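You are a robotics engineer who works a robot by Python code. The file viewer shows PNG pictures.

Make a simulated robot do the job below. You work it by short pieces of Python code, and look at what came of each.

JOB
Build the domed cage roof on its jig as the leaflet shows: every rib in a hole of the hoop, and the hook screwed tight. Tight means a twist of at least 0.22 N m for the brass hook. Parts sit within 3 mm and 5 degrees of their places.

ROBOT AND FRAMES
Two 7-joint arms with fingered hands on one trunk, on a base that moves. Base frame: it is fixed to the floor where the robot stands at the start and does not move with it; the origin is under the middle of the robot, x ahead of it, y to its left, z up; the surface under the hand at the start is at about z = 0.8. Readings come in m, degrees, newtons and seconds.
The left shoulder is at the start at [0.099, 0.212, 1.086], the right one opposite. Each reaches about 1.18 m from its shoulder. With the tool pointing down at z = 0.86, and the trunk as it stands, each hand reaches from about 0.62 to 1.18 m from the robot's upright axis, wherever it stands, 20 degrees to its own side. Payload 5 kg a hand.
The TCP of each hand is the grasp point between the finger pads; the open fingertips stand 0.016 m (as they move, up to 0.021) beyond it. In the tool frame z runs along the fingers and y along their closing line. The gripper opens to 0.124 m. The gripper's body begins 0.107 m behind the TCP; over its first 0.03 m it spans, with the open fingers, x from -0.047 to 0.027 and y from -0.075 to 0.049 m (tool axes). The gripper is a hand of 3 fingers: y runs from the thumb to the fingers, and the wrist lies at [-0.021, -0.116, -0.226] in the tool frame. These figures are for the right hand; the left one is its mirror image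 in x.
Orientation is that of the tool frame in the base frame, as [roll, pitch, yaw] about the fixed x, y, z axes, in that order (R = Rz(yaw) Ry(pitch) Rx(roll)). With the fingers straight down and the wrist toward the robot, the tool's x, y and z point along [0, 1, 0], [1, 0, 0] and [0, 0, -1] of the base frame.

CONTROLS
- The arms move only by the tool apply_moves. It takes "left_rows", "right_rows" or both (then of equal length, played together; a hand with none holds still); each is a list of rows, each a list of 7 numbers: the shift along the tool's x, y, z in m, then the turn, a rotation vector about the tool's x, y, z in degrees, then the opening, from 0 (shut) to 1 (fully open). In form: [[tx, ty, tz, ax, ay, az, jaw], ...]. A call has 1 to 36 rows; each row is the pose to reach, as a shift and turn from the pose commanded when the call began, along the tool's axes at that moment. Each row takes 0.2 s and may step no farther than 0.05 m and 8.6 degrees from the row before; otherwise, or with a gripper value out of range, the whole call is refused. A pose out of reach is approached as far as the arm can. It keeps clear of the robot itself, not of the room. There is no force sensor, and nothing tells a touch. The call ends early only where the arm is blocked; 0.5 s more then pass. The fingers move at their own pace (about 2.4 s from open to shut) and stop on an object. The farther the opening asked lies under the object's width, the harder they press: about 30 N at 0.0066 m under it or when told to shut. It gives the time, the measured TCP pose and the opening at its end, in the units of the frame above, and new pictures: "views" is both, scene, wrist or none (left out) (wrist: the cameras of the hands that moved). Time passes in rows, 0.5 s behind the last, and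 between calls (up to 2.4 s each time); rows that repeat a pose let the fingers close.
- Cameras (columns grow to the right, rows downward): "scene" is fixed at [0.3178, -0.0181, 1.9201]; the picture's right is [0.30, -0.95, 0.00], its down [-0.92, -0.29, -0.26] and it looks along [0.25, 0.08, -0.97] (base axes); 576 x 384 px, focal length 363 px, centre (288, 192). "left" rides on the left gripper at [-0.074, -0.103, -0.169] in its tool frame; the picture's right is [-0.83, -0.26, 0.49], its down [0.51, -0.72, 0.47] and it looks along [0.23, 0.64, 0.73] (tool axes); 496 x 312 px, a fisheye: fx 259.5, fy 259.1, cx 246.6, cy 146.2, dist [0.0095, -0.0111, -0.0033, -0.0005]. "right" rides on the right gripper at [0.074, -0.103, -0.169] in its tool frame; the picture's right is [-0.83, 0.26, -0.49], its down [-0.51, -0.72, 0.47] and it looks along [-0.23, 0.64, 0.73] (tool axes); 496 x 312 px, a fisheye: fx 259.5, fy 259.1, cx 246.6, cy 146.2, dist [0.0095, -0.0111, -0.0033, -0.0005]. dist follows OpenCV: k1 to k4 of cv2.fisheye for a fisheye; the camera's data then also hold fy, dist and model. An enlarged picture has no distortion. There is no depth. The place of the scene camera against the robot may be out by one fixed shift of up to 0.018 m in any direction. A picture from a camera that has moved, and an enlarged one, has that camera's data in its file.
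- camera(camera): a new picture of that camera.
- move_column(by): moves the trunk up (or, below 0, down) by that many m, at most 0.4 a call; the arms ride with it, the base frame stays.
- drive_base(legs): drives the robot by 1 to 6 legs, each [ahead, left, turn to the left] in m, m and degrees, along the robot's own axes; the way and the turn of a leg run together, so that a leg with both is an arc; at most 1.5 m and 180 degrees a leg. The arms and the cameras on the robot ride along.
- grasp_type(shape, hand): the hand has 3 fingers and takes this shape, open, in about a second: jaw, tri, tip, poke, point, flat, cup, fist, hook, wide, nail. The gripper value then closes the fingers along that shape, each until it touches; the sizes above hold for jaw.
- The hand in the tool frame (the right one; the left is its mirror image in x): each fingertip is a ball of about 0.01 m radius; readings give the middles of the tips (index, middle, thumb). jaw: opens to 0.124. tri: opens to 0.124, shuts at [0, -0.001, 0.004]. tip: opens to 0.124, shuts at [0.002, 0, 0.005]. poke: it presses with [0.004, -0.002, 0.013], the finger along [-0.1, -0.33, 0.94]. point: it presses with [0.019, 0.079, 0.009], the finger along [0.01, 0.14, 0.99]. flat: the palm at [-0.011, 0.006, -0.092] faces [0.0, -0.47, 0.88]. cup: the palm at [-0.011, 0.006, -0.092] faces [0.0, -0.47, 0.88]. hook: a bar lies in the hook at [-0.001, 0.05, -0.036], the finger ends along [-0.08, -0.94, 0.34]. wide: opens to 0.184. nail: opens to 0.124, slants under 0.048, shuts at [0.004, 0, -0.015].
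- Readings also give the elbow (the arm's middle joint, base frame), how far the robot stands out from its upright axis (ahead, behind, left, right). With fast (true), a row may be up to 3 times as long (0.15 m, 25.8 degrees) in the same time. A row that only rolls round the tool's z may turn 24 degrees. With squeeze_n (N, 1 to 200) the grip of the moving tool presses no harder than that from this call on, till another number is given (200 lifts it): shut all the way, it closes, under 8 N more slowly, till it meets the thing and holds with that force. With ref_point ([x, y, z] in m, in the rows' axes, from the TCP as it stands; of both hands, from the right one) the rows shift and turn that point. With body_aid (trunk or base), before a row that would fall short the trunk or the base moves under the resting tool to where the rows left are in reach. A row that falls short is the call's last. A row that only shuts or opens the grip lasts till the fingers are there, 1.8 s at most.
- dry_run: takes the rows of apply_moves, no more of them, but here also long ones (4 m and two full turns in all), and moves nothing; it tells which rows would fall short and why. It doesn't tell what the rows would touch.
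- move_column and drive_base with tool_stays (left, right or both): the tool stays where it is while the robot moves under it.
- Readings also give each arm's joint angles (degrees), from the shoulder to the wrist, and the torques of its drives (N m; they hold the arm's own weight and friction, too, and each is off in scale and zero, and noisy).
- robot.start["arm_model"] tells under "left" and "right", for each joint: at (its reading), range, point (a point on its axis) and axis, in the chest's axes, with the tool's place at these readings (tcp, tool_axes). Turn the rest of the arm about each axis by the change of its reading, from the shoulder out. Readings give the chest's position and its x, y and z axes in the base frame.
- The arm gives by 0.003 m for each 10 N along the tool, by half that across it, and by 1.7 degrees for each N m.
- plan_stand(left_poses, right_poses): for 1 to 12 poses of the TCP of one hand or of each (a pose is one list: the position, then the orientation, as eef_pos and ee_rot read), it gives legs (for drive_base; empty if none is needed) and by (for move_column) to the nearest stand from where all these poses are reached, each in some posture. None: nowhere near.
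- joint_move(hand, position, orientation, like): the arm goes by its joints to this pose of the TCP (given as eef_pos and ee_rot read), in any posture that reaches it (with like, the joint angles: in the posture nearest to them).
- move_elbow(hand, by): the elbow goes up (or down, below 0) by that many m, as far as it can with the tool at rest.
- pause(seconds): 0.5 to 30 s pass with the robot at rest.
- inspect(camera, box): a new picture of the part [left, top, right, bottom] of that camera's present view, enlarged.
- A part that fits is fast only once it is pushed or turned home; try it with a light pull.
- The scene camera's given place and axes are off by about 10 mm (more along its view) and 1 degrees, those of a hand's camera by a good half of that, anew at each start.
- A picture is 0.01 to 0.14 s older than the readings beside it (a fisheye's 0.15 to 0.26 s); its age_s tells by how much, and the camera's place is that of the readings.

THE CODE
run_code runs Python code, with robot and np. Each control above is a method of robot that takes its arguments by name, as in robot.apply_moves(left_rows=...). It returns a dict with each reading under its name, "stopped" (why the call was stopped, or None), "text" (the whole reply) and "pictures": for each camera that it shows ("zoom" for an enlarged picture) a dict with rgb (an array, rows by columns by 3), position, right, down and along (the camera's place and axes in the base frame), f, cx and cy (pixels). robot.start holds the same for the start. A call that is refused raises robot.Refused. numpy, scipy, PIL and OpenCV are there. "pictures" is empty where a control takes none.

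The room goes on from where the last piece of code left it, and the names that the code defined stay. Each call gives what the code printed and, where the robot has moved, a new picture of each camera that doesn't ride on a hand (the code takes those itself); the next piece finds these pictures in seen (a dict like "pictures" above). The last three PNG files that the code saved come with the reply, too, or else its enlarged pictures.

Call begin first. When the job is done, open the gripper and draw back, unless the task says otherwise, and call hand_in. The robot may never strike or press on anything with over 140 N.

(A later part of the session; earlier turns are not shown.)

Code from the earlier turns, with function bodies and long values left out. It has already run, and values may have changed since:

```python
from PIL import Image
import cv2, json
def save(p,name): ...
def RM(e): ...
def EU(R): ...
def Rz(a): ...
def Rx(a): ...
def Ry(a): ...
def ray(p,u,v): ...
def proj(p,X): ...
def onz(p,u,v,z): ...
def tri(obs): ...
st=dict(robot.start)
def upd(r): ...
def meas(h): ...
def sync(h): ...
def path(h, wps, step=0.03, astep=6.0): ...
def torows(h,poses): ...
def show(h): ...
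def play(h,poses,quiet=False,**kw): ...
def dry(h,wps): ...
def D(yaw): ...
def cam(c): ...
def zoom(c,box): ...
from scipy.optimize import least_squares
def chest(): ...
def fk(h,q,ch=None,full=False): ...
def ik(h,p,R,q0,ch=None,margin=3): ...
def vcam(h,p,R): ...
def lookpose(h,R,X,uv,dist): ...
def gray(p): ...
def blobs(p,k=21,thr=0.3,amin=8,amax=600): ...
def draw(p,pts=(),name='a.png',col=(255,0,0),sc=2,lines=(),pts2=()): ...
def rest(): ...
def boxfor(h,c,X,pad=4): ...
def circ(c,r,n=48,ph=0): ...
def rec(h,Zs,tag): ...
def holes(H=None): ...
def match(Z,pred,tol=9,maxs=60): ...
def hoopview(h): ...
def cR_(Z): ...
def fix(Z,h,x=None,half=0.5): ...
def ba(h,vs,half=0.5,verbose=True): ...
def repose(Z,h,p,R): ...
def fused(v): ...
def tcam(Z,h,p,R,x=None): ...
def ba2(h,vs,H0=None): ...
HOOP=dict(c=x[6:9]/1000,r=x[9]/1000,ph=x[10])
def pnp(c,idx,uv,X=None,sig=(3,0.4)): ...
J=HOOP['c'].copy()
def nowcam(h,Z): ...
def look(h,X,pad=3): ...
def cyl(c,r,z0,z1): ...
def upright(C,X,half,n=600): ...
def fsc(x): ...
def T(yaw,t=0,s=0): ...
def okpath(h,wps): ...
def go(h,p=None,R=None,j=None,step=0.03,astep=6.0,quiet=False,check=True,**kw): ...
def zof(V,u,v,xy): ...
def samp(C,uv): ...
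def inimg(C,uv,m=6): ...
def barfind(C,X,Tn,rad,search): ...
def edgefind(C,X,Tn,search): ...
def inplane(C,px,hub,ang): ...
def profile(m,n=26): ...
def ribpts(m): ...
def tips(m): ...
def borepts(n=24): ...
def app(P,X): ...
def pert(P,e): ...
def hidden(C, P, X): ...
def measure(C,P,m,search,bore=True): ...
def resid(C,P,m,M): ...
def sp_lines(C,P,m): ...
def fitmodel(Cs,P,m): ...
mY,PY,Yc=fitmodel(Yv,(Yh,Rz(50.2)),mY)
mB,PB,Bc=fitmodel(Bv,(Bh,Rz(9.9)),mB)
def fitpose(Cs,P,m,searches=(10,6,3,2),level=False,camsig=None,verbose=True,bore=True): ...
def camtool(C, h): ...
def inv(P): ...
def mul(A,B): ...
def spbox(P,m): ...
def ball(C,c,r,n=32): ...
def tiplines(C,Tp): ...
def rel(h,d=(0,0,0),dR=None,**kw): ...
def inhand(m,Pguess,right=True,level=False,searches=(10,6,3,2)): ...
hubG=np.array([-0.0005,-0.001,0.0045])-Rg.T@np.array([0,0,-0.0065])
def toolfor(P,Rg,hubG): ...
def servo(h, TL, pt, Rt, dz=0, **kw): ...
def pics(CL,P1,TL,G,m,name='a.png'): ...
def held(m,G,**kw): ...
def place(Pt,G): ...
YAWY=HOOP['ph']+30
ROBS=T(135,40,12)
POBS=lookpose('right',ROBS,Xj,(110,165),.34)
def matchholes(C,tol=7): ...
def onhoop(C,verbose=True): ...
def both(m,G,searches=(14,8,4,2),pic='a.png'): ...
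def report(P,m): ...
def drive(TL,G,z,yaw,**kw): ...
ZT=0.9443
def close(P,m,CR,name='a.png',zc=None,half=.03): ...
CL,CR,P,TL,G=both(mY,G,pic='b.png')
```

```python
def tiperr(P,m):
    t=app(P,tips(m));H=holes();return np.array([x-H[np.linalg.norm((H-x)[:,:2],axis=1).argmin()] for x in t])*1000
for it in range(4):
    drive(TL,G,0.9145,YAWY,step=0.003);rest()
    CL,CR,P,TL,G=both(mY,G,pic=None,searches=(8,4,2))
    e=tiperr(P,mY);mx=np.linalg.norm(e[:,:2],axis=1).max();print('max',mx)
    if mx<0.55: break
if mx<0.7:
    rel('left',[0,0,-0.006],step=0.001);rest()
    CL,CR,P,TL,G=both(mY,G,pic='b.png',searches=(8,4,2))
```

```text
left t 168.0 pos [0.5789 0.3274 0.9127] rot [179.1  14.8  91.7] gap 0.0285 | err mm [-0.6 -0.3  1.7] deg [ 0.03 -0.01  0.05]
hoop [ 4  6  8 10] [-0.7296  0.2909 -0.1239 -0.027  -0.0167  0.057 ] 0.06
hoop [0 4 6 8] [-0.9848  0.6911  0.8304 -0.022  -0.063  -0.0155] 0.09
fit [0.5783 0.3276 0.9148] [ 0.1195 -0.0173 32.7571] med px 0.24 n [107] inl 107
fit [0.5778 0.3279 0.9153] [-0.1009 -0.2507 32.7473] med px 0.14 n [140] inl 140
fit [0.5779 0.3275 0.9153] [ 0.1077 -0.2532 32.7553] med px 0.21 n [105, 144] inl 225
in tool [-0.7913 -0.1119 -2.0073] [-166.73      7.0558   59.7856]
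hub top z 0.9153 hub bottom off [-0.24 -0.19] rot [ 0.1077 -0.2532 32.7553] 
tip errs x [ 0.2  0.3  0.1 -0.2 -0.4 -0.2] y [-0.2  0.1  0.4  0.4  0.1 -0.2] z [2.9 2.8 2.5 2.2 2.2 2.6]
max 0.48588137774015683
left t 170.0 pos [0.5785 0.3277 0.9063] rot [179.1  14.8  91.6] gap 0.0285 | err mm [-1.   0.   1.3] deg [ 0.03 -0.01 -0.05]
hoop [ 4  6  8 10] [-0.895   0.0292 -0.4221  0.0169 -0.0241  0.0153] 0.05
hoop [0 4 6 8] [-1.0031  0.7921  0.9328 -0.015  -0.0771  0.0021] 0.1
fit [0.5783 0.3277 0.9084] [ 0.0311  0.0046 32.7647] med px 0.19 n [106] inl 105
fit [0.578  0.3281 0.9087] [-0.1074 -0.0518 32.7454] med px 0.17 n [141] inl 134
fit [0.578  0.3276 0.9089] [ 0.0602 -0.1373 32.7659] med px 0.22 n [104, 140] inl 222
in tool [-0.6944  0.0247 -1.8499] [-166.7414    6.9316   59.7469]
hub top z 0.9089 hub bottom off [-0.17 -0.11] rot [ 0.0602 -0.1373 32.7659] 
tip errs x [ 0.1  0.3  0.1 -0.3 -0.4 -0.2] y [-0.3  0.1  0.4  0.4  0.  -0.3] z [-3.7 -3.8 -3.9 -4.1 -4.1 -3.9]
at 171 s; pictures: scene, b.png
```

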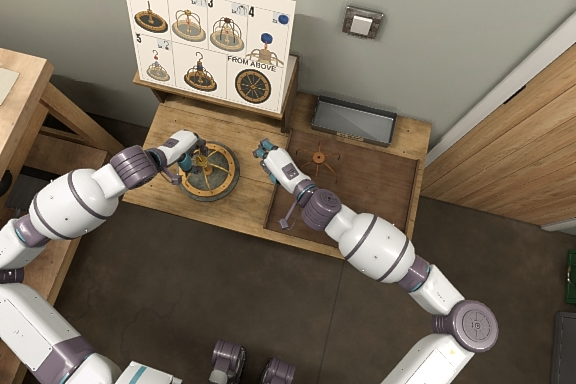

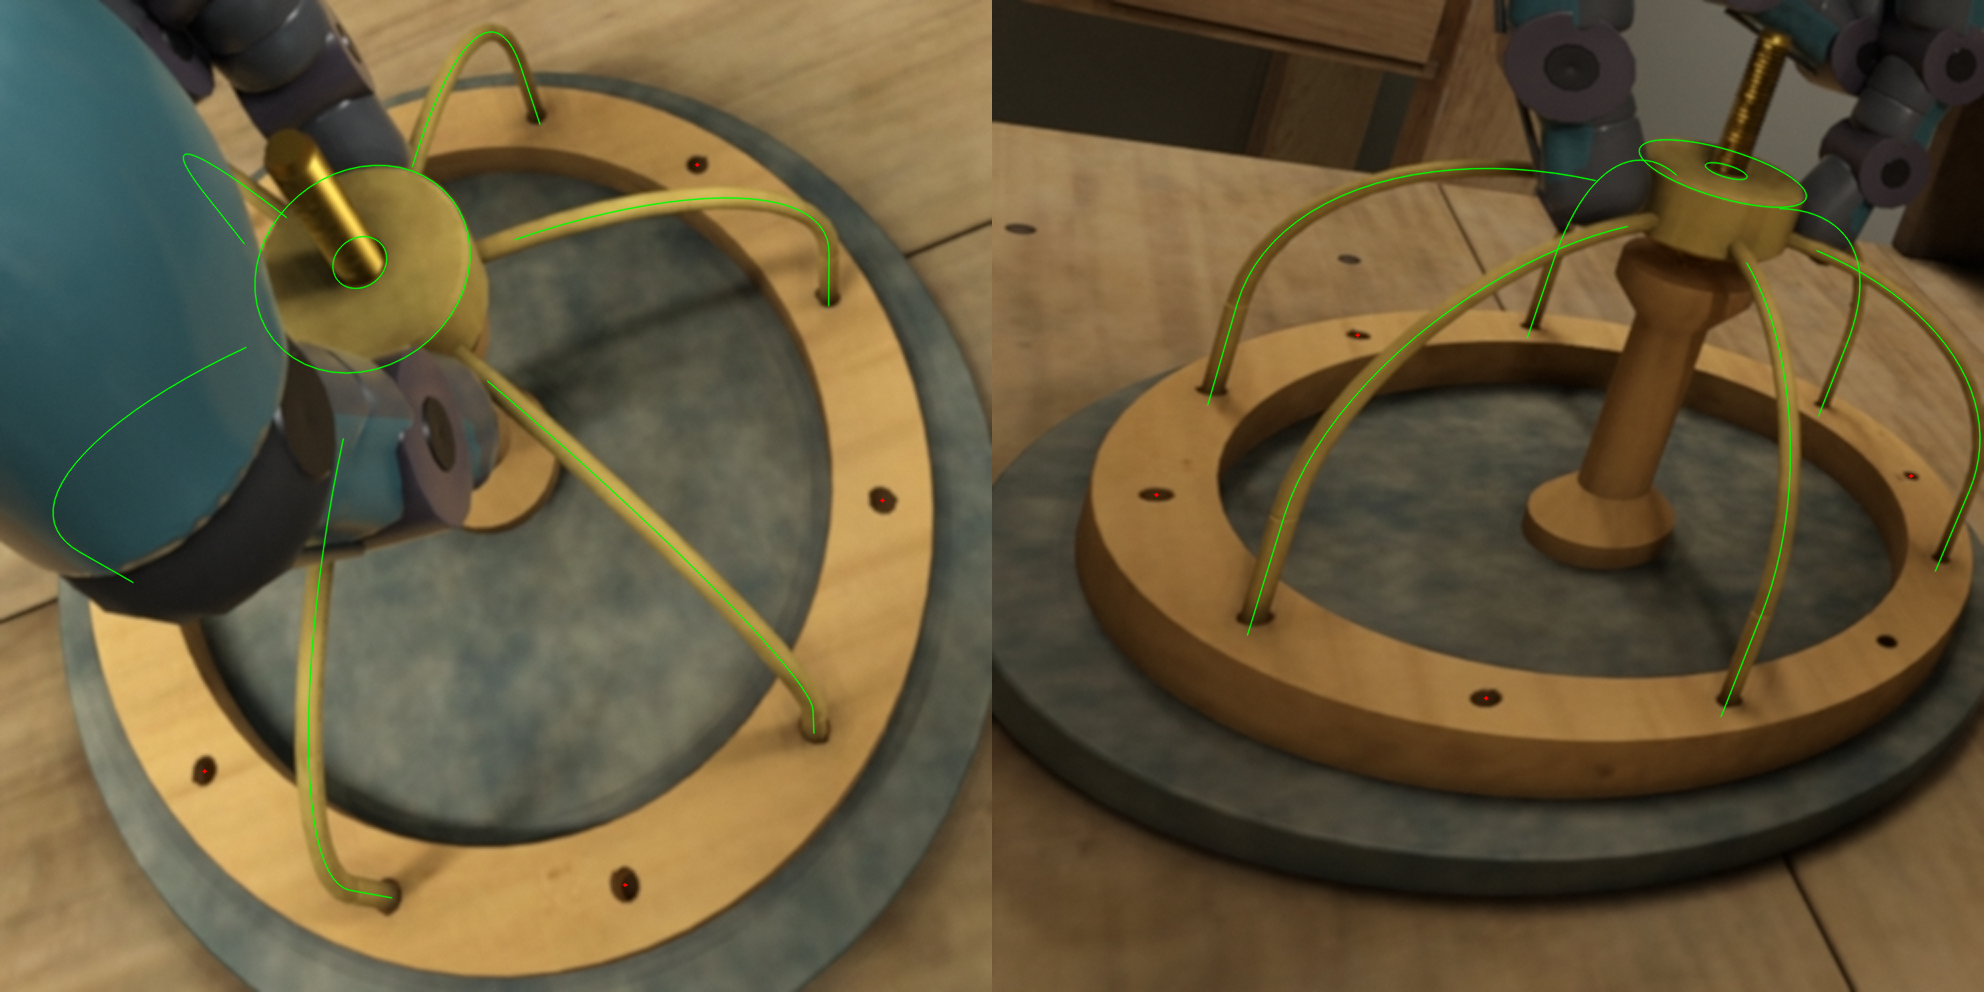

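```python
rel('left',[0,0,-0.005],Rz(0.15),step=0.001);rest()
CL,CR,P,TL,G=both(mY,G,pic=None,searches=(8,4,2))
rel('left',[0,0,-(P[0][2]-0.8992)],step=0.001);rest()
CL,CR,P,TL,G=both(mY,G,pic=None,searches=(8,4,2))
close(P,mY,CR,zc=.895,half=.03);
```

```text
left t 171.7 pos [0.5773 0.3284 0.9009] rot [179.1  14.8  91.6] gap 0.0285 | err mm [-2.2  0.7  0.9] deg [ 0.03 -0.01 -0.2 ]
hoop [ 4  6  8 10] [-0.8622  0.2899 -0.1708 -0.0034 -0.0091  0.0355] 0.05
hoop [ 0  4  6  8 10] [-0.9255  0.7598  0.8649 -0.033  -0.082   0.0069] 0.09
fit [0.5782 0.3284 0.903 ] [-0.2384  0.1486 32.8383] med px 0.19 n [106] inl 102
fit [0.578  0.3287 0.9034] [-0.3283  0.0394 32.8199] med px 0.21 n [134] inl 117
fit [0.5779 0.3282 0.9035] [-0.242  -0.0167 32.8336] med px 0.26 n [106, 132] inl 208
in tool [-0.6771  0.0015 -1.9209] [-167.0379    6.8199   59.6466]
hub top z 0.9035 hub bottom off [-0.22  0.46] rot [-0.242  -0.0167 32.8336] 
tip errs x [ 0.1  0.2  0.1 -0.2 -0.3 -0.2] y [-0.   0.2  0.5  0.4  0.2 -0. ] z [-9.3 -9.6 -9.6 -9.4 -9.1 -9. ]
left t 173.4 pos [0.577  0.3266 0.8978] rot [179.1  14.8  91.7] gap 0.0285 | err mm [-2.5 -1.1  2.1] deg [ 0.03 -0.01 -0.1 ]
hoop [ 4  6  8 10] [-0.7167  0.1605 -0.2276  0.0525  0.0417  0.0665] 0.05
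hoop [ 0  4  6  8 10] [-0.8879  0.8212  0.8934 -0.0262 -0.0749  0.0093] 0.08
fit [0.5778 0.3279 0.8993] [-0.1349  0.0671 32.9785] med px 0.14 n [102] inl 102
fit [0.5778 0.3283 0.8997] [-0.2107  0.0994 32.9143] med px 0.22 n [128] inl 110
fit [0.5776 0.3278 0.8998] [-0.1286 -0.0407 32.9607] med px 0.28 n [102, 129] inl 199
in tool [-0.6463  0.1589 -2.0085] [-166.9298    6.8582   59.5504]
hub top z 0.8998 hub bottom off [-0.55  0.01] rot [-0.1286 -0.0407 32.9607] 
tip errs x [-0.4 -0.3 -0.4 -0.5 -0.5 -0.5] y [-0.2 -0.1 -0.  -0.  -0.1 -0.2] z [-13.  -13.2 -13.2 -13.1 -12.9 -12.8]
at 174 s; pictures: scene, a.png
```

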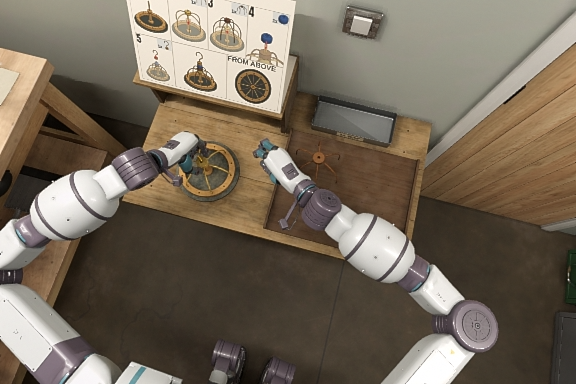

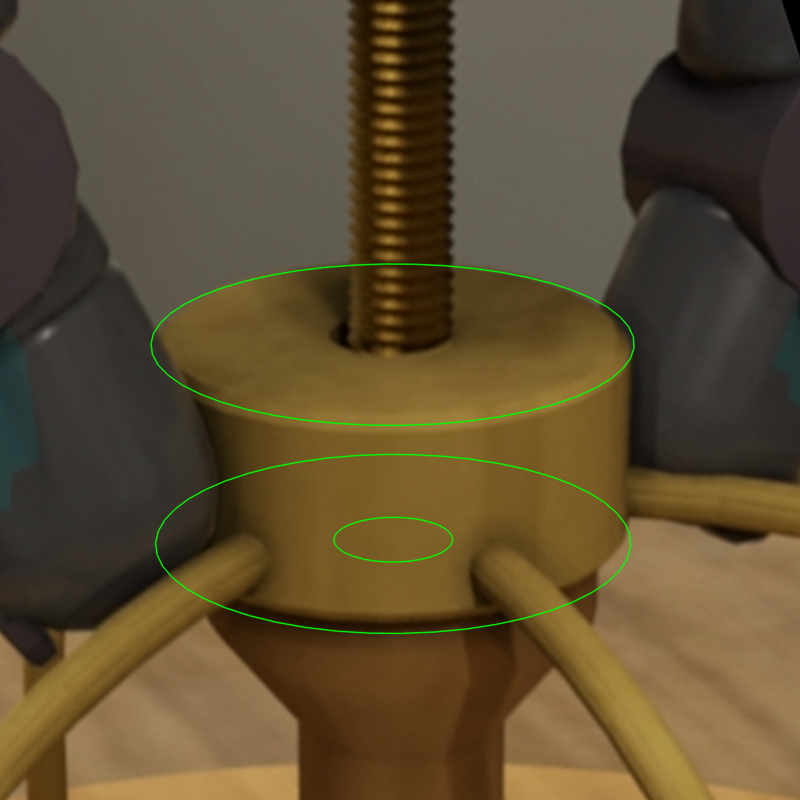

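```python
PYJ=P
go('left',j=0.40,check=False);rest()
rel('left',[0,0,0.09],step=0.01);rest()
X=np.vstack([spbox(PYJ,mY),circ(J,.087)])
CL=onhoop(look('left',X,pad=2));CR=onhoop(look('right',X,pad=2))
PYJ,_=fitpose([CL,CR],PYJ,mY,searches=(6,3,2));report(PYJ,mY)
Image.fromarray(np.hstack([CL['rgb'],CR['rgb']])).save('a.png')
```

```text
left t 175.5 pos [0.5781 0.3282 0.8967] rot [179.1  14.8  91.6] gap 0.0509 | err mm [-1.4  0.5  1. ] deg [ 0.03 -0.01 -0.2 ]
left t 178.3 pos [0.5787 0.3277 0.9873] rot [179.1  14.8  91.6] gap 0.0509 | err mm [-0.8  0.   1.6] deg [ 0.03 -0.01 -0.2 ]
hoop [ 0  4  6  8 10] [-0.6052  0.5385 -0.4545  0.0014 -0.0321  0.0621] 0.06
hoop [ 0  4  6  8 10] [-0.8394  0.8151  0.9329 -0.0203 -0.0861  0.012 ] 0.09
fit [0.5776 0.3276 0.9   ] [-0.0789 -0.1069 32.9845] med px 0.3 n [116, 145] inl 218
hub top z 0.9000 hub bottom off [-0.55 -0.14] rot [-0.0789 -0.1069 32.9845] 
tip errs x [-0.3 -0.3 -0.4 -0.4 -0.4 -0.4] y [-0.2 -0.1 -0.1 -0.1 -0.2 -0.2] z [-12.7 -12.9 -13.  -13.  -12.8 -12.7]
at 179 s; pictures: scene, a.png
```

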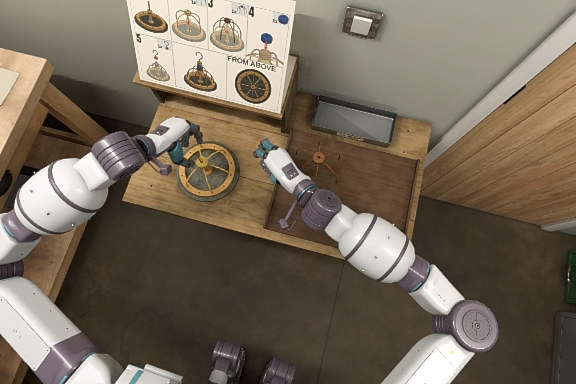

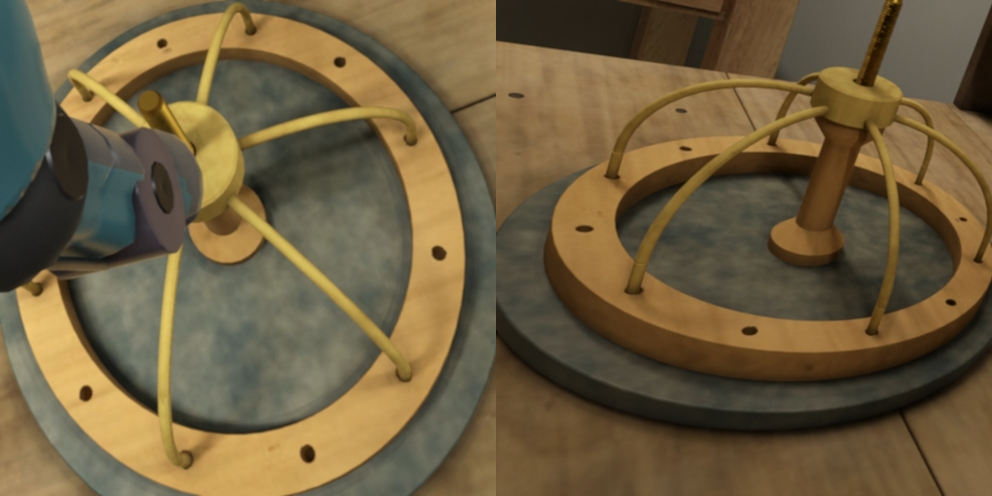

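```python
go('right',POBS+[-0.04,-0.04,0.08],ROBS)
go('right',[0.55,-0.12,1.05],T(115,32))
go('right',[0.58,-0.30,1.01],T(105,36));print(st['right_joint angles'])
Rg=T(70,0,-15)
go('left',[0.58,0.2,1.03],Rg);go('left',[0.66,0.02,1.0],Rg)
go('left',toolfor(PB,Rg,hubG)+[0.001,0,0.035],Rg,step=0.015);rest()
CL,P1,TL,G=inhand(mB,PB,level=True,searches=(16,8,4,2))
servo('left',TL,toolfor(P1,Rg,hubG),Rg,0.006,step=0.006);rest()
CL,P1,TL,G=inhand(mB,P1,level=True);print((toolfor(P1,Rg,hubG)-TL[0])*1000,st['left_joint angles'])
pics(CL,P1,TL,G,mB);
```

```text
right t 180.0 pos [0.5894 0.1124 1.016 ] rot [139.5  -8.8 142.3] gap 0.0126 | err mm [ 0.2  1.3 -1.8] deg [-0.32 -0.21 -0.46]
right t 182.2 pos [ 0.5504 -0.1219  1.0523] rot [147.8   0.3 115.2] gap 0.0126 | err mm [ 0.4 -1.9  2.3] deg [-0.19 -0.31  0.2 ]
right t 184.0 pos [ 0.5821 -0.3012  1.0089] rot [143.9   0.1 104.9] gap 0.0126 | err mm [ 2.1 -1.2 -1.1] deg [-0.07 -0.12 -0.1 ]
[123.5, 82.3, -81.5, 130.1, -142.0, 39.1, -121.0]
left t 185.4 pos [0.579  0.1982 1.0297] rot [-179.7   14.9   70.1] gap 0.0506 | err mm [-1.  -1.8 -0.3] deg [0.19 0.24 0.02]
left t 187.2 pos [0.6575 0.0205 1.0026] rot [-179.6   14.9   70.1] gap 0.0506 | err mm [-2.5  0.5  2.6] deg [ 0.23  0.33 -0.  ]
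left t 188.6 pos [ 0.6951 -0.0057  0.952 ] rot [-179.7   15.1   70.2] gap 0.0506 | err mm [-2.4  0.9  4.6] deg [0.   0.31 0.12]
fit [ 0.6945 -0.0087  0.9144] [-0.0058  0.0025 10.0847] med px 0.12 n [108] inl 128
in tool [ 5.6743  0.5818 35.6861] [-167.033     7.6294   60.8841]
left t 190.6 pos [ 0.698  -0.0098  0.9165] rot [179.9  15.2  70. ] gap 0.0506 | err mm [-0.1 -0.7  1.3] deg [-0.16  0.19  0.1 ]
fit [ 0.6958 -0.0087  0.9138] [-0.1385  0.0264 10.0071] med px 0.12 n [104] inl 122
in tool [ 1.0625 -1.9239  3.3953] [-166.8476    7.2914   60.7597]
[-0.2426  1.9913 -5.8456] [115.4, 34.0, -69.7, 94.8, 68.8, -67.2, 44.3]
fit [ 0.6945 -0.0088  0.9153] [-0.0786 -0.0123 10.0117] med px 0.11 n [153] inl 169
at 191 s; pictures: scene, a.png
```

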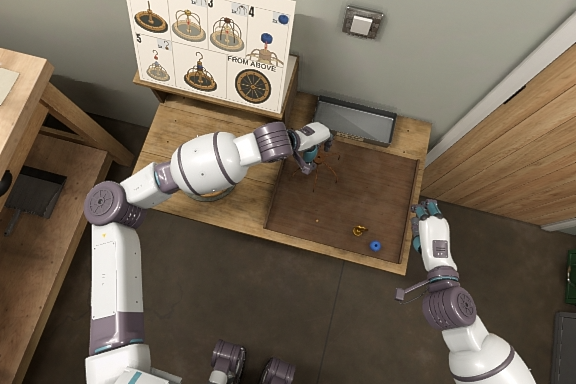

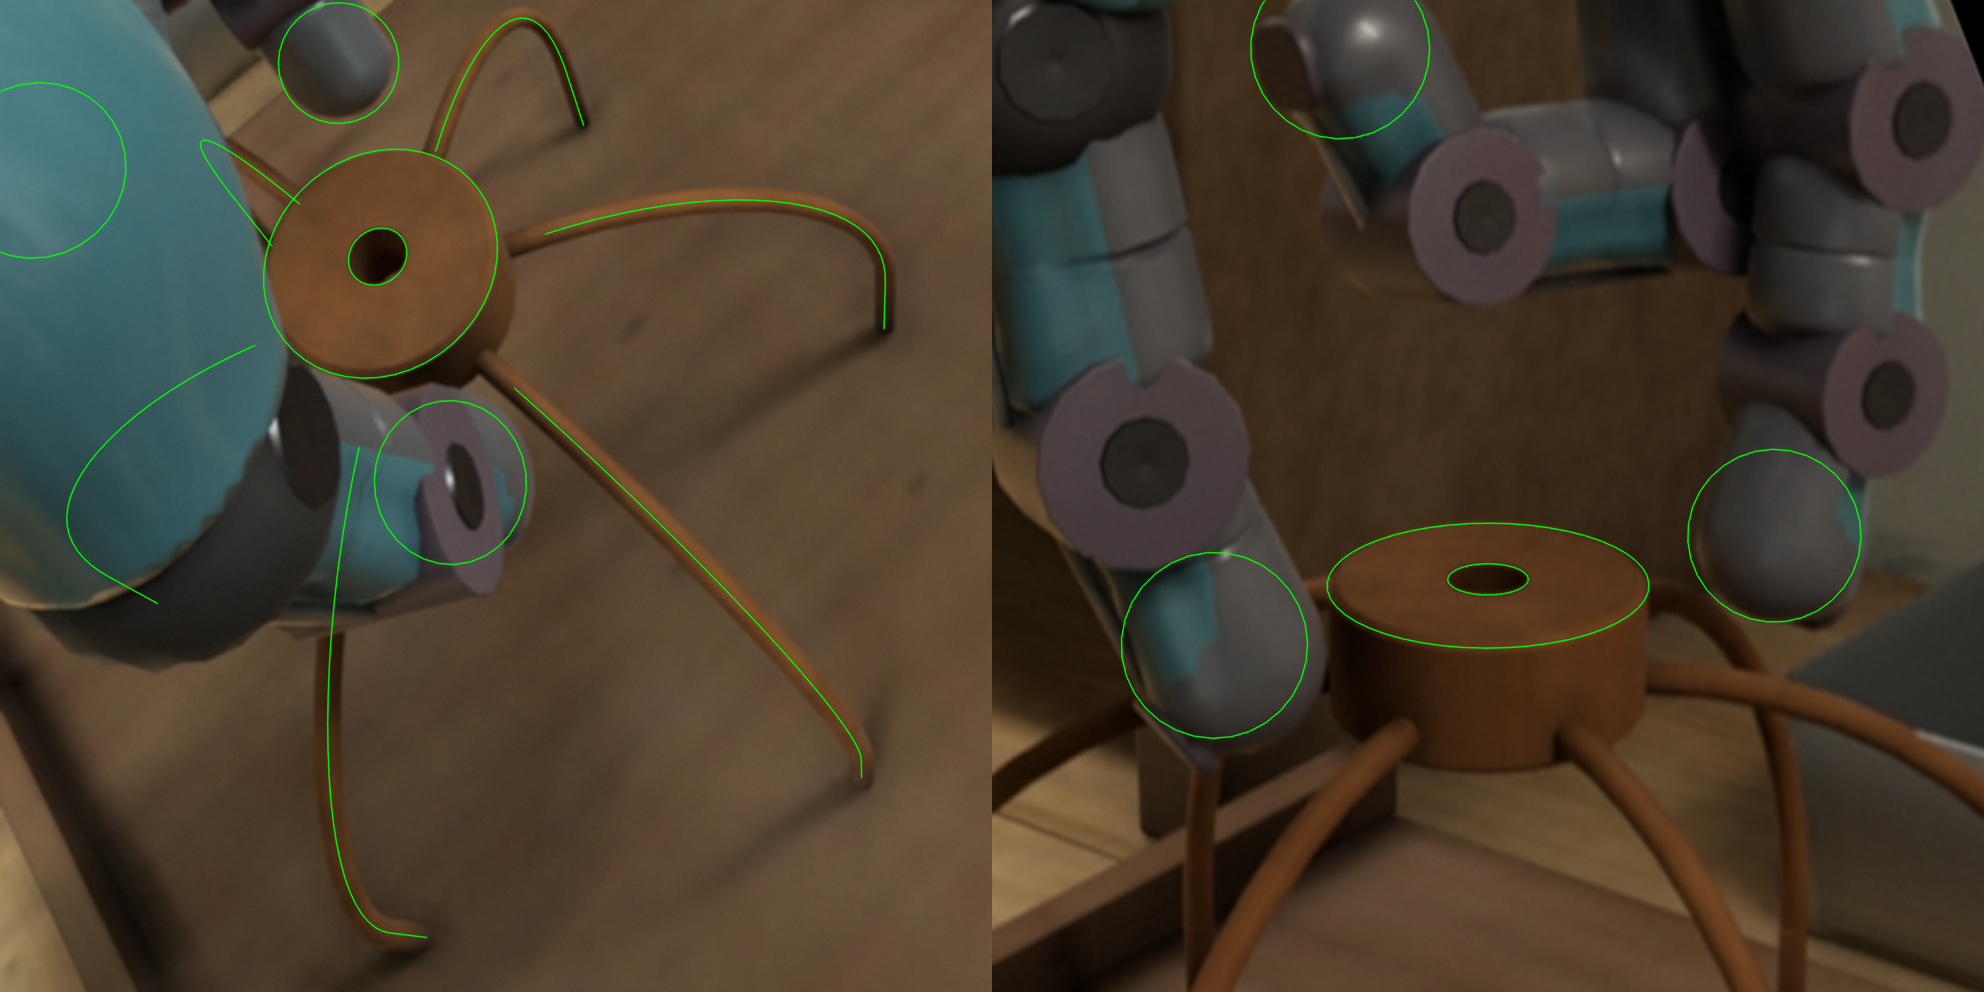

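```python
hubG=np.array([-0.0018,0.0,-0.0018])
servo('left',TL,toolfor(P1,Rg,hubG),Rg,0.0,step=0.002);rest()
CL,P1,TL,G=inhand(mB,P1,level=True);e=(toolfor(P1,Rg,hubG)-TL[0]);print(e*1000)
if np.linalg.norm(e)>0.0009:
    servo('left',TL,toolfor(P1,Rg,hubG),Rg,0.0,step=0.002);rest();CL,P1,TL,G=inhand(mB,P1,level=True)
go('left',j=0.0,check=False,squeeze_n=12);rest();rest();print(st['left_finger_gap'],st['left_fingertips'])
CL,P1,TL,G=inhand(mB,P1,searches=(20,12,6,3,2))
rel('left',[0,0,0.025],step=0.005);rest();rest()
CL,P1,TL,G=held(mB,G,searches=(20,12,6,3,2));print(st['left_finger_gap'])
pics(CL,P1,TL,G,mB);
```

```text
left t 192.1 pos [ 0.6976 -0.0073  0.9099] rot [179.8  15.2  69.9] gap 0.0506 | err mm [ 0.8 -0.2  0.5] deg [-0.41 -0.07 -0.03]
fit [ 0.6957 -0.0087  0.9136] [-0.0924  0.0204  9.9969] med px 0.18 n [103] inl 125
in tool [-2.329  -0.5904 -2.5378] [-166.8568    7.3274   60.7823]
[-0.6723 -0.0894  0.8507]
left t 193.1 pos [ 0.6939 -0.0068  0.9101] rot [-179.9   14.7   70. ] gap 0.0506 | err mm [-2.2  0.4 -0.2] deg [ 0.   -0.1  -0.05]
fit [ 0.6944 -0.0087  0.9133] [-0.0036  0.0045 10.0547] med px 0.17 n [107] inl 124
in tool [-2.7316  0.8492 -2.723 ] [-167.327     7.3961   60.774 ]
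left t 195.1 pos [ 0.694  -0.0067  0.91  ] rot [-179.8   14.7   70.1] gap 0.0297 | err mm [-2.1  0.5 -0.3] deg [ 0.04 -0.01  0.02]
0.0299 [[-0.0018, 0.0237, 0.0057], [0.0136, -0.0035, -0.07], [-0.0002, -0.0244, 0.003]]
fit [ 0.6958 -0.0087  0.9136] [ 0.2665  0.5328 10.4242] med px 0.17 n [107] inl 123
in tool [-2.8818  2.1379 -2.9399] [-167.1133    6.8889   60.2952]
left t 197.6 pos [ 0.6962 -0.0067  0.9368] rot [-179.9   14.6   70. ] gap 0.0299 | err mm [0.1 0.5 1.5] deg [ 0.1  -0.14 -0.05]
fit [ 0.6966 -0.0104  0.9402] [ 0.367   1.0194 10.3657] med px 0.12 n [106] inl 124
in tool [-2.8253  2.2781 -2.8811] [-166.9974    6.5285   60.2607]
0.0299
fit [ 0.696  -0.0105  0.9415] [ 0.2823  0.6742 10.32  ] med px 0.19 n [150] inl 144
at 199 s; pictures: scene, a.png
```

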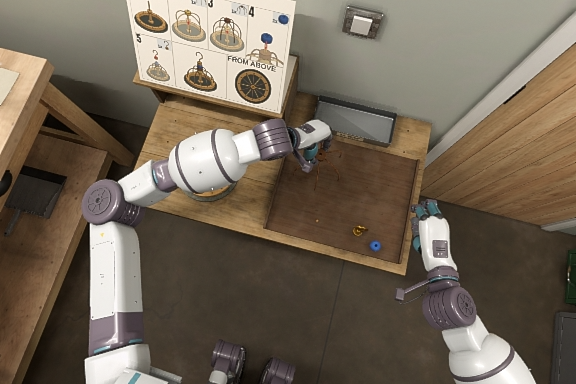

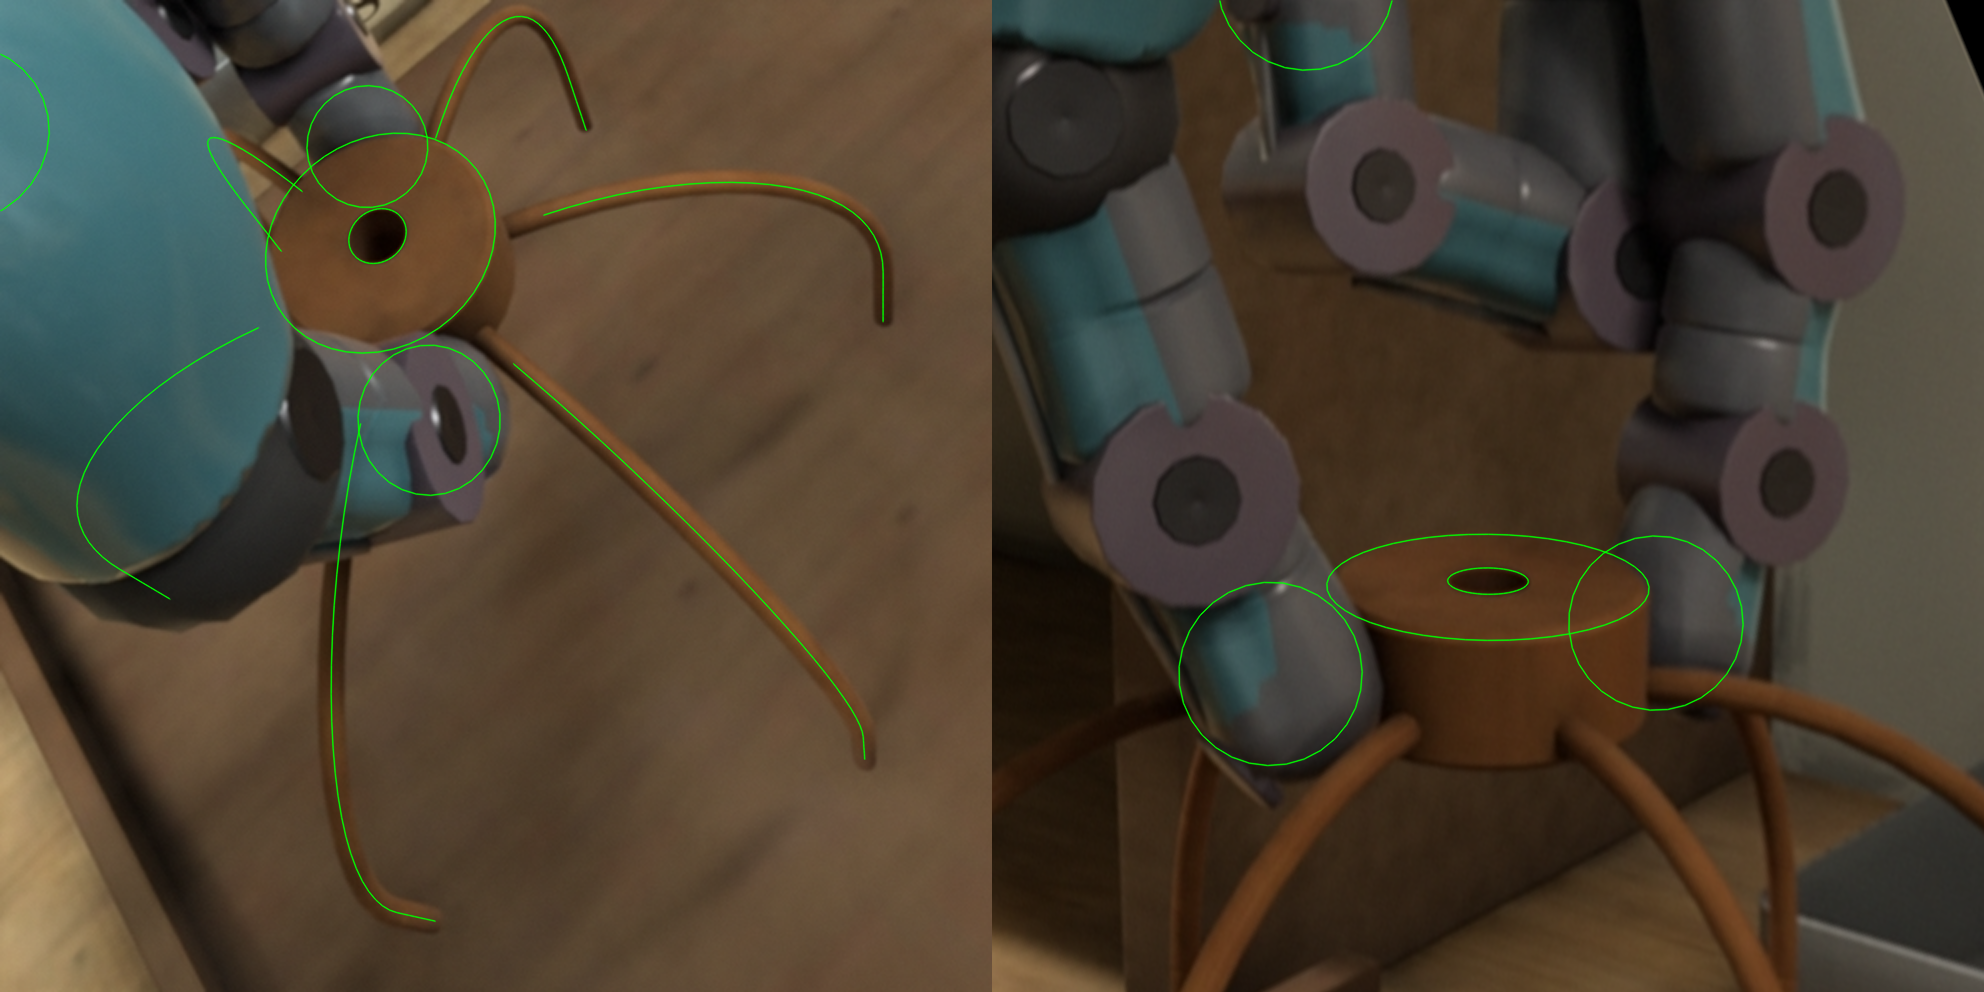

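```python
YAWB=HOOP['ph']
rel('left',[-0.02,0,0.138],step=0.015)
pt,Rt=place((np.array([J[0],J[1],1.078]),Rz(YAWB)),G)
go('left',[0.59,0.04,1.075],Rt,step=0.02);go('left',pt,Rt,step=0.02);rest();print(st['left_joint angles'],st['left_elbow'])
go('right',[0.55,-0.12,1.05],T(115,32));go('right',POBS+[-0.03,-0.03,0.07],ROBS);go('right',POBS,ROBS,step=.02);rest()
CL,P1,TL,G=held(mB,G,searches=(20,12,6,3,2))
draw(CL,lines=sp_lines(CL,P1,mB));
```

```text
left t 200.9 pos [ 0.6753 -0.0079  1.0744] rot [-179.9   14.6   70. ] gap 0.0293 | err mm [-0.8 -0.7  1.1] deg [ 0.1  -0.14 -0.05]
left t 202.5 pos [0.587  0.04   1.0758] rot [179.1  14.4  62.4] gap 0.0293 | err mm [-3.   0.   0.8] deg [ 0.09 -0.03 -0.03]
left t 206.0 pos [0.5755 0.3302 1.0786] rot [179.2  14.5  62.4] gap 0.03 | err mm [-1.6 -0.3  4.1] deg [ 0.05  0.1  -0.05]
[117.3, 66.9, -53.4, 101.2, 99.8, -79.2, 12.4] [0.1627, 0.6413, 1.0758]
right t 208.4 pos [ 0.5506 -0.1194  1.0482] rot [148.2   0.3 114.6] gap 0.0126 | err mm [ 0.6  0.6 -1.8] deg [-0.36  0.06 -0.4 ]
right t 210.7 pos [0.6002 0.1201 1.0063] rot [139.5  -9.  142.5] gap 0.0126 | err mm [ 1.  -1.  -1.5] deg [-0.2  -0.06 -0.26]
right t 212.2 pos [0.6306 0.1506 0.9358] rot [139.5  -9.1 142.6] gap 0.0126 | err mm [ 1.4 -0.5 -2. ] deg [-0.14  0.02 -0.16]
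fit [0.5755 0.3282 1.0823] [-0.3247 -0.4159  4.3234] med px 0.1 n [105] inl 125
in tool [-3.2929  1.4523 -3.258 ] [-167.5167    7.3188   59.0143]
at 213 s; pictures: scene, a.png
```

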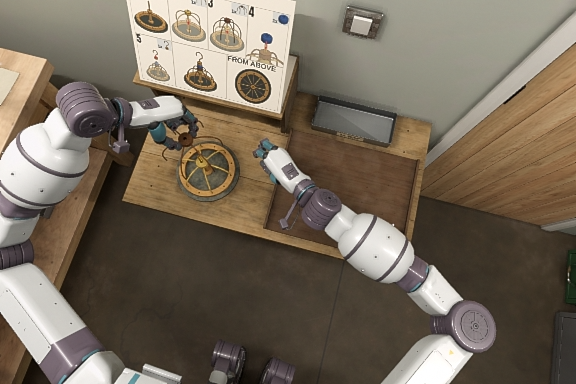

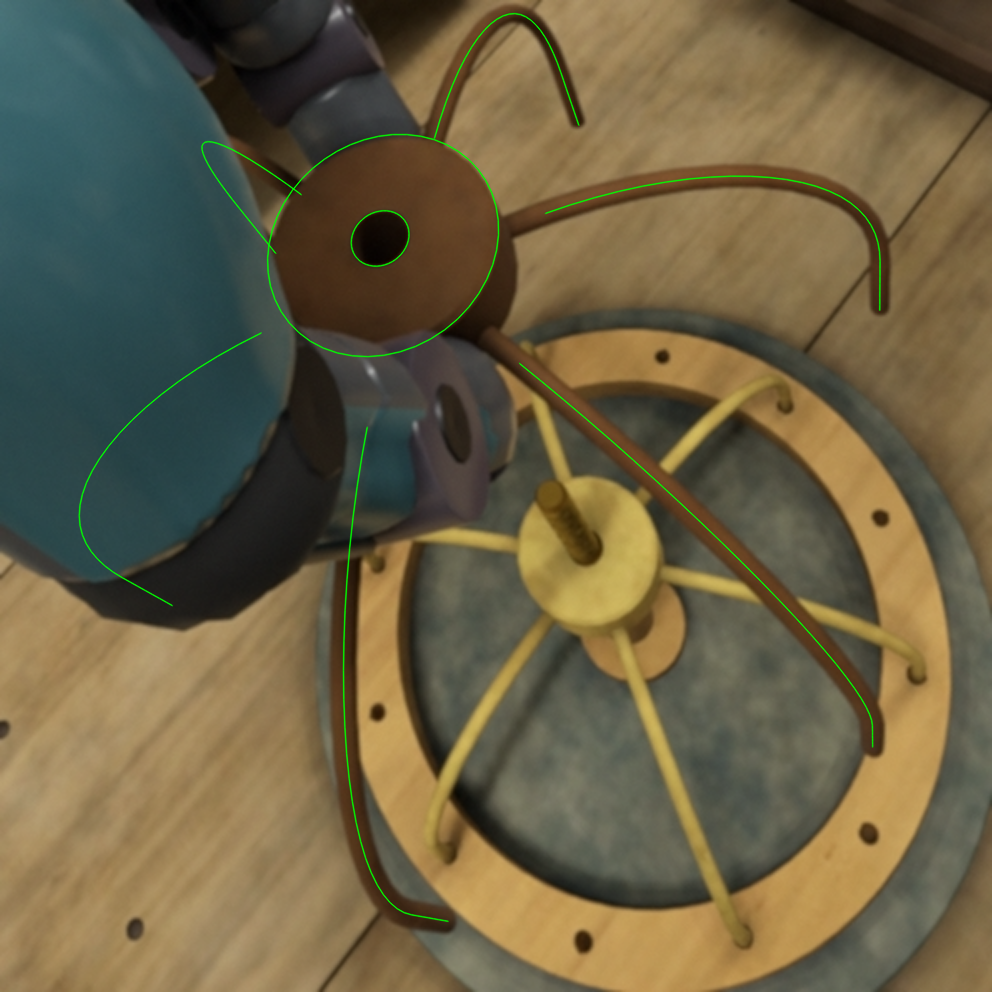

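```python
X=np.vstack([spbox(PYJ,mY),circ(J,.087)])
CL=onhoop(look('left',X,pad=2));CR=onhoop(look('right',X,pad=2))
PYJ,_=fitpose([CL,CR],PYJ,mY,searches=(4,3,2),bore=False);report(PYJ,mY)
REFS=[(PYJ,mY)]
def onhoop(C,verbose=True):
    C0=C;e=np.zeros(6)
    for search in(8,3,2):
        Ms=[measure(C,P_,m_,search,False) for P_,m_ in REFS]
        if search==8: idx=np.zeros(0,int);uv=np.zeros((0,2))
        else:
            pred=proj(C,holes());b=blobs(C,k=31,amax=900)
            ex=np.array([cv2.contourArea(proj(C,circ(x,.0025,16)).astype(np.float32)) for x in holes()])
            d=np.linalg.norm(pred[:,None]-b[None,:,:2],axis=2);k=d.argmin(1);ra=b[k,2]/ex
            ok=(d.min(1)<1.5)&inimg(C,pred,10)&(np.arange(12)%2==0)&(ra>.75)&(ra<1.45)&FREE;idx=np.nonzero(ok)[0];uv=b[k[ok],:2]
        def f(e):
            c=fix(C0,None,e,0)
            return np.concatenate([resid(c,P_,m_,M)/.4 for (P_,m_),M in zip(REFS,Ms)]+[(proj(c,holes()[idx])-uv).ravel()/.12,e[:3]/1.0,e[3:]/.15])
        s=least_squares(f,e,loss='soft_l1' if search>4 else 'cauchy',f_scale=1.5);e=s.x;C=fix(C0,None,e,0)
    if verbose: print('jig',idx,e,'inl',int((np.abs(s.fun)<2).sum()),'/',len(s.fun))
    C['huv']=uv;return C
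FREE=True
CLh=onhoop(look('left',X,pad=2));TL=camtool(CLh,'left')
drive(TL,G,ZT+0.016+0.012,YAWB,step=0.012);rest();rest()
CL,CR,P,TL,G=both(mB,G)
```

```text
hoop [ 2  4  6  8 10] [-0.4093  1.0836  0.5818 -0.0161  0.0046  0.0867] 0.07
hoop [ 0  4  6  8 10] [-0.5436  1.6318  0.8094  0.0141 -0.0431  0.0311] 0.07
fit [0.5776 0.3276 0.8999] [-0.0804 -0.0369 32.9616] med px 0.22 n [108, 149] inl 200
hub top z 0.8999 hub bottom off [-0.54 -0.19] rot [-0.0804 -0.0369 32.9616] 
tip errs x [-0.4 -0.4 -0.4 -0.5 -0.5 -0.5] y [-0.3 -0.2 -0.2 -0.2 -0.3 -0.3] z [-12.8 -13.  -13.  -12.9 -12.8 -12.8]
jig [ 2  4  6  8 10] [-0.4002  1.2574  0.475   0.012   0.0073  0.0954] inl 97 / 126
left t 215.3 pos [0.578  0.3304 0.9668] rot [179.3  14.5  61.3] gap 0.0296 | err mm [-1.7  1.3  1.4] deg [-0.16 -0.28  0.04]
jig [2 4 6 8] [-0.4106  0.2746 -0.5527  0.1117  0.0057 -0.0487] inl 93 / 109
jig [0 4 6 8] [-0.0142  1.5656  0.152   0.0282 -0.0556  0.0829] inl 142 / 163
fit [0.5786 0.3281 0.9704] [-0.2592 -0.6882  2.2835] med px 0.1 n [106] inl 126
fit [0.5787 0.328  0.9704] [-0.3405 -0.6948  2.2612] med px 0.14 n [144] inl 136
fit [0.5787 0.3281 0.9703] [-0.2932 -0.7245  2.2603] med px 0.12 n [106, 143] inl 258
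in tool [-2.9022  1.6379 -3.1106] [-167.3569    7.3051   60.0232]
hub top z 0.9703 hub bottom off [0.76 0.29] rot [-0.2932 -0.7245  2.2603] 
tip errs x [2.  2.9 2.8 1.9 1.  1. ] y [-1.2 -0.6  0.5  1.   0.4 -0.7] z [42.5 41.7 40.6 40.5 41.3 42.4]
at 216 s; pictures: scene, a.png
```

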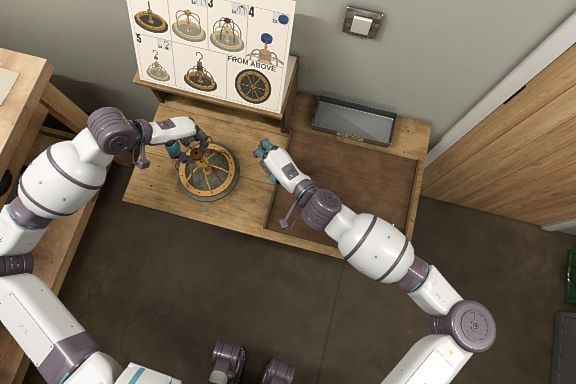

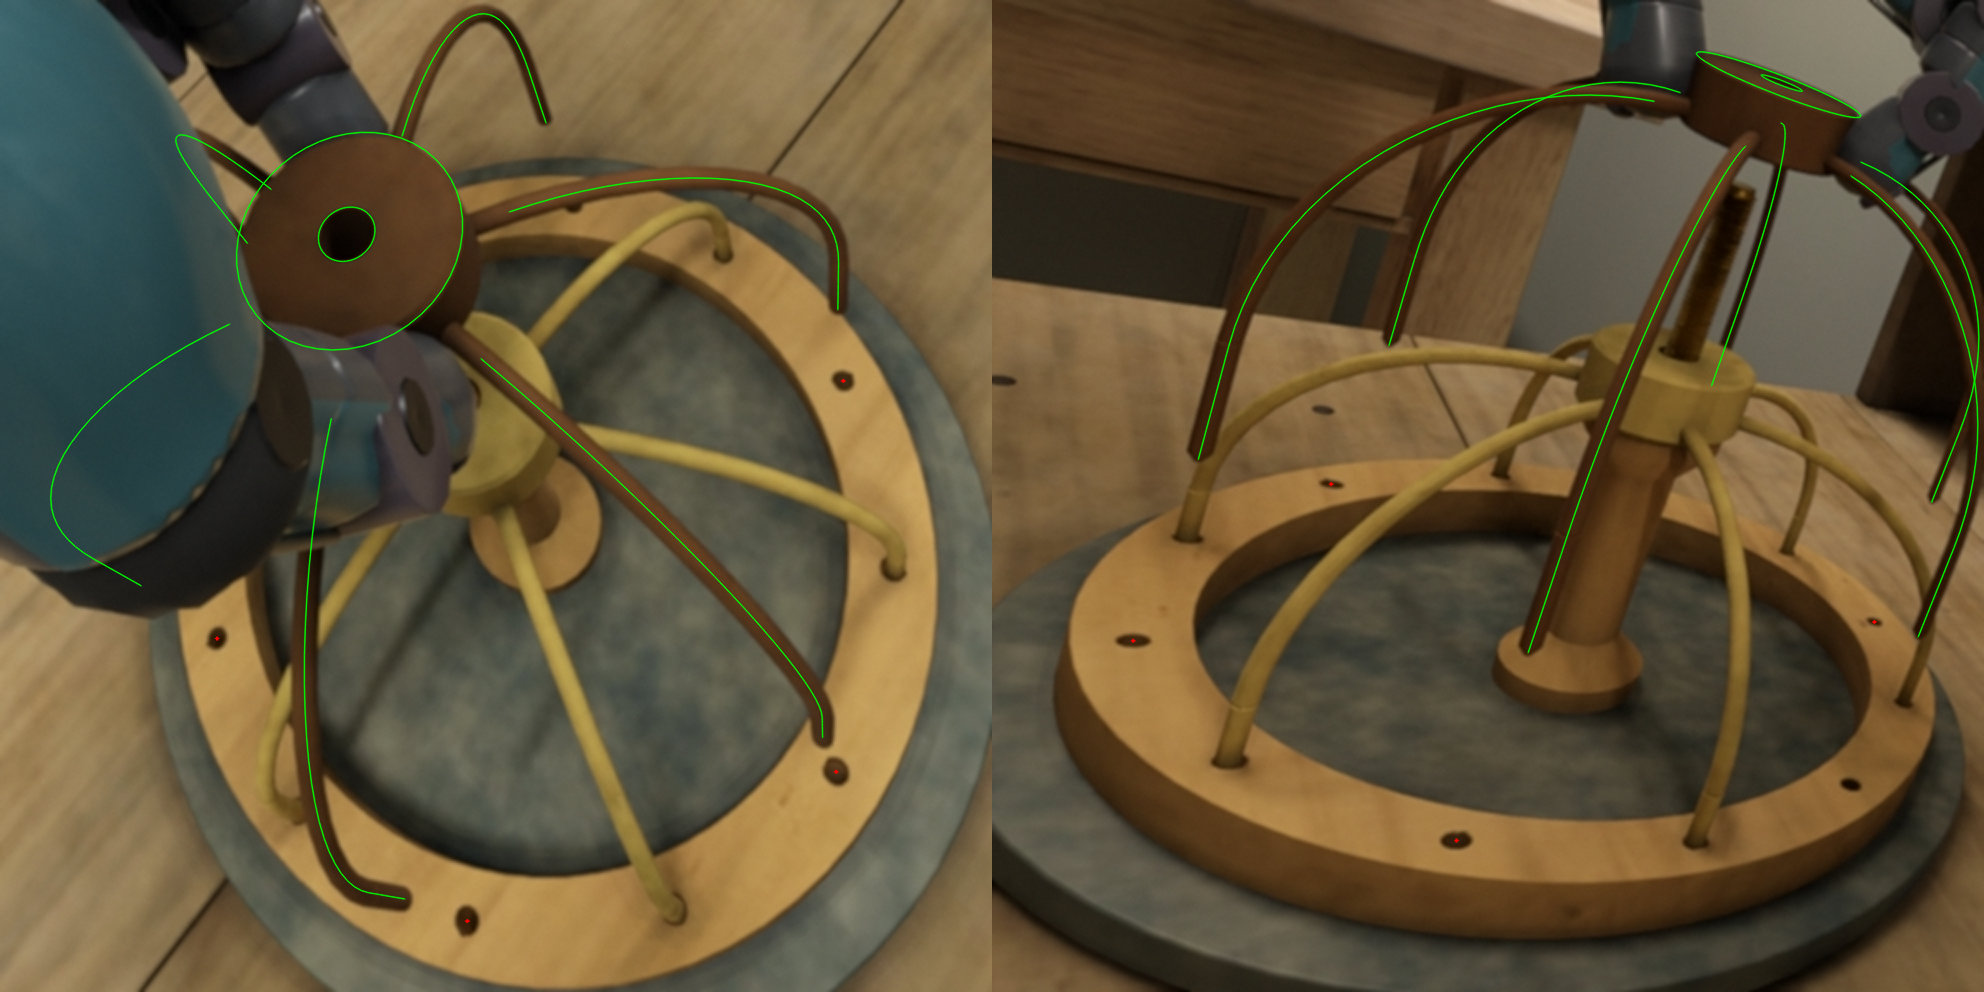

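```python
def hubo(P): return (app(P,np.array([0,0,-.015]))-J)[:2]*1000
for it in range(4):
    drive(TL,G,ZT+0.015+0.0025,YAWB,step=0.003);rest()
    CL,CR,P,TL,G=both(mB,G,pic=None,searches=(8,4,2))
    if np.linalg.norm(hubo(P))<0.6: break
if np.linalg.norm(hubo(P))<0.7:
    rel('left',[0,0,-0.010],step=0.0015);rest()
    CL,CR,P,TL,G=both(mB,G,pic=None,searches=(8,4,2))
close(P,mB,CR);
```

```text
left t 217.1 pos [0.5787 0.3292 0.9582] rot [-179.7   14.9   62.4] gap 0.0296 | err mm [-0.4  0.4  1.3] deg [-0.31  0.02  0.12]
jig [2 4 8] [-0.6185  0.4117 -0.4136  0.1175  0.0761  0.0049] inl 96 / 112
jig [0 4 6 8] [ 0.3538  1.4011  0.208  -0.0472 -0.1109  0.0806] inl 141 / 165
fit [0.5786 0.328  0.9622] [-0.0726  0.4847  3.044 ] med px 0.1 n [108] inl 125
fit [0.5786 0.3277 0.9619] [-0.0218  0.419   3.0565] med px 0.21 n [144] inl 128
fit [0.5787 0.328  0.9619] [-0.113   0.5117  3.0391] med px 0.18 n [106, 146] inl 251
in tool [-2.8378  1.7044 -2.9535] [-167.3679    7.2902   60.0244]
hub top z 0.9619 hub bottom off [0.46 0.23] rot [-0.113   0.5117  3.0391] 
tip errs x [-0.3 -0.4 -0.4 -0.3 -0.3 -0.3] y [ 0.  0. -0. -0. -0.  0.] z [32.3 32.6 33.3 33.8 33.5 32.8]
left t 219.3 pos [0.5773 0.3277 0.9473] rot [-179.7   14.9   62.4] gap 0.0296 | err mm [-1.8 -1.1  0.4] deg [-0.31  0.02  0.12]
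jig [ 4  8 10] [-0.662   0.3372 -0.5699 -0.0475 -0.0107  0.0282] inl 87 / 103
jig [0 4 6 8] [ 0.0532  1.4191  0.2    -0.0285 -0.0467  0.0378] inl 143 / 160
fit [0.5783 0.3268 0.9526] [0.049  0.4221 2.9525] med px 0.1 n [105] inl 128
fit [0.5784 0.3267 0.9527] [-0.0374  0.382   2.9521] med px 0.12 n [139] inl 132
fit [0.5784 0.3268 0.9526] [0.0076 0.3648 2.9455] med px 0.11 n [108, 139] inl 251
in tool [-2.9344  1.5108 -3.218 ] [-167.3712    7.3889   60.148 ]
hub top z 0.9526 hub bottom off [ 0.12 -0.92] rot [0.0076 0.3648 2.9455] 
tip errs x [-0.4 -0.4 -0.4 -0.5 -0.5 -0.5] y [-1.1 -1.  -0.9 -0.8 -0.9 -1. ] z [23.3 23.5 24.1 24.3 24.  23.5]
at 220 s; pictures: scene, a.png
```

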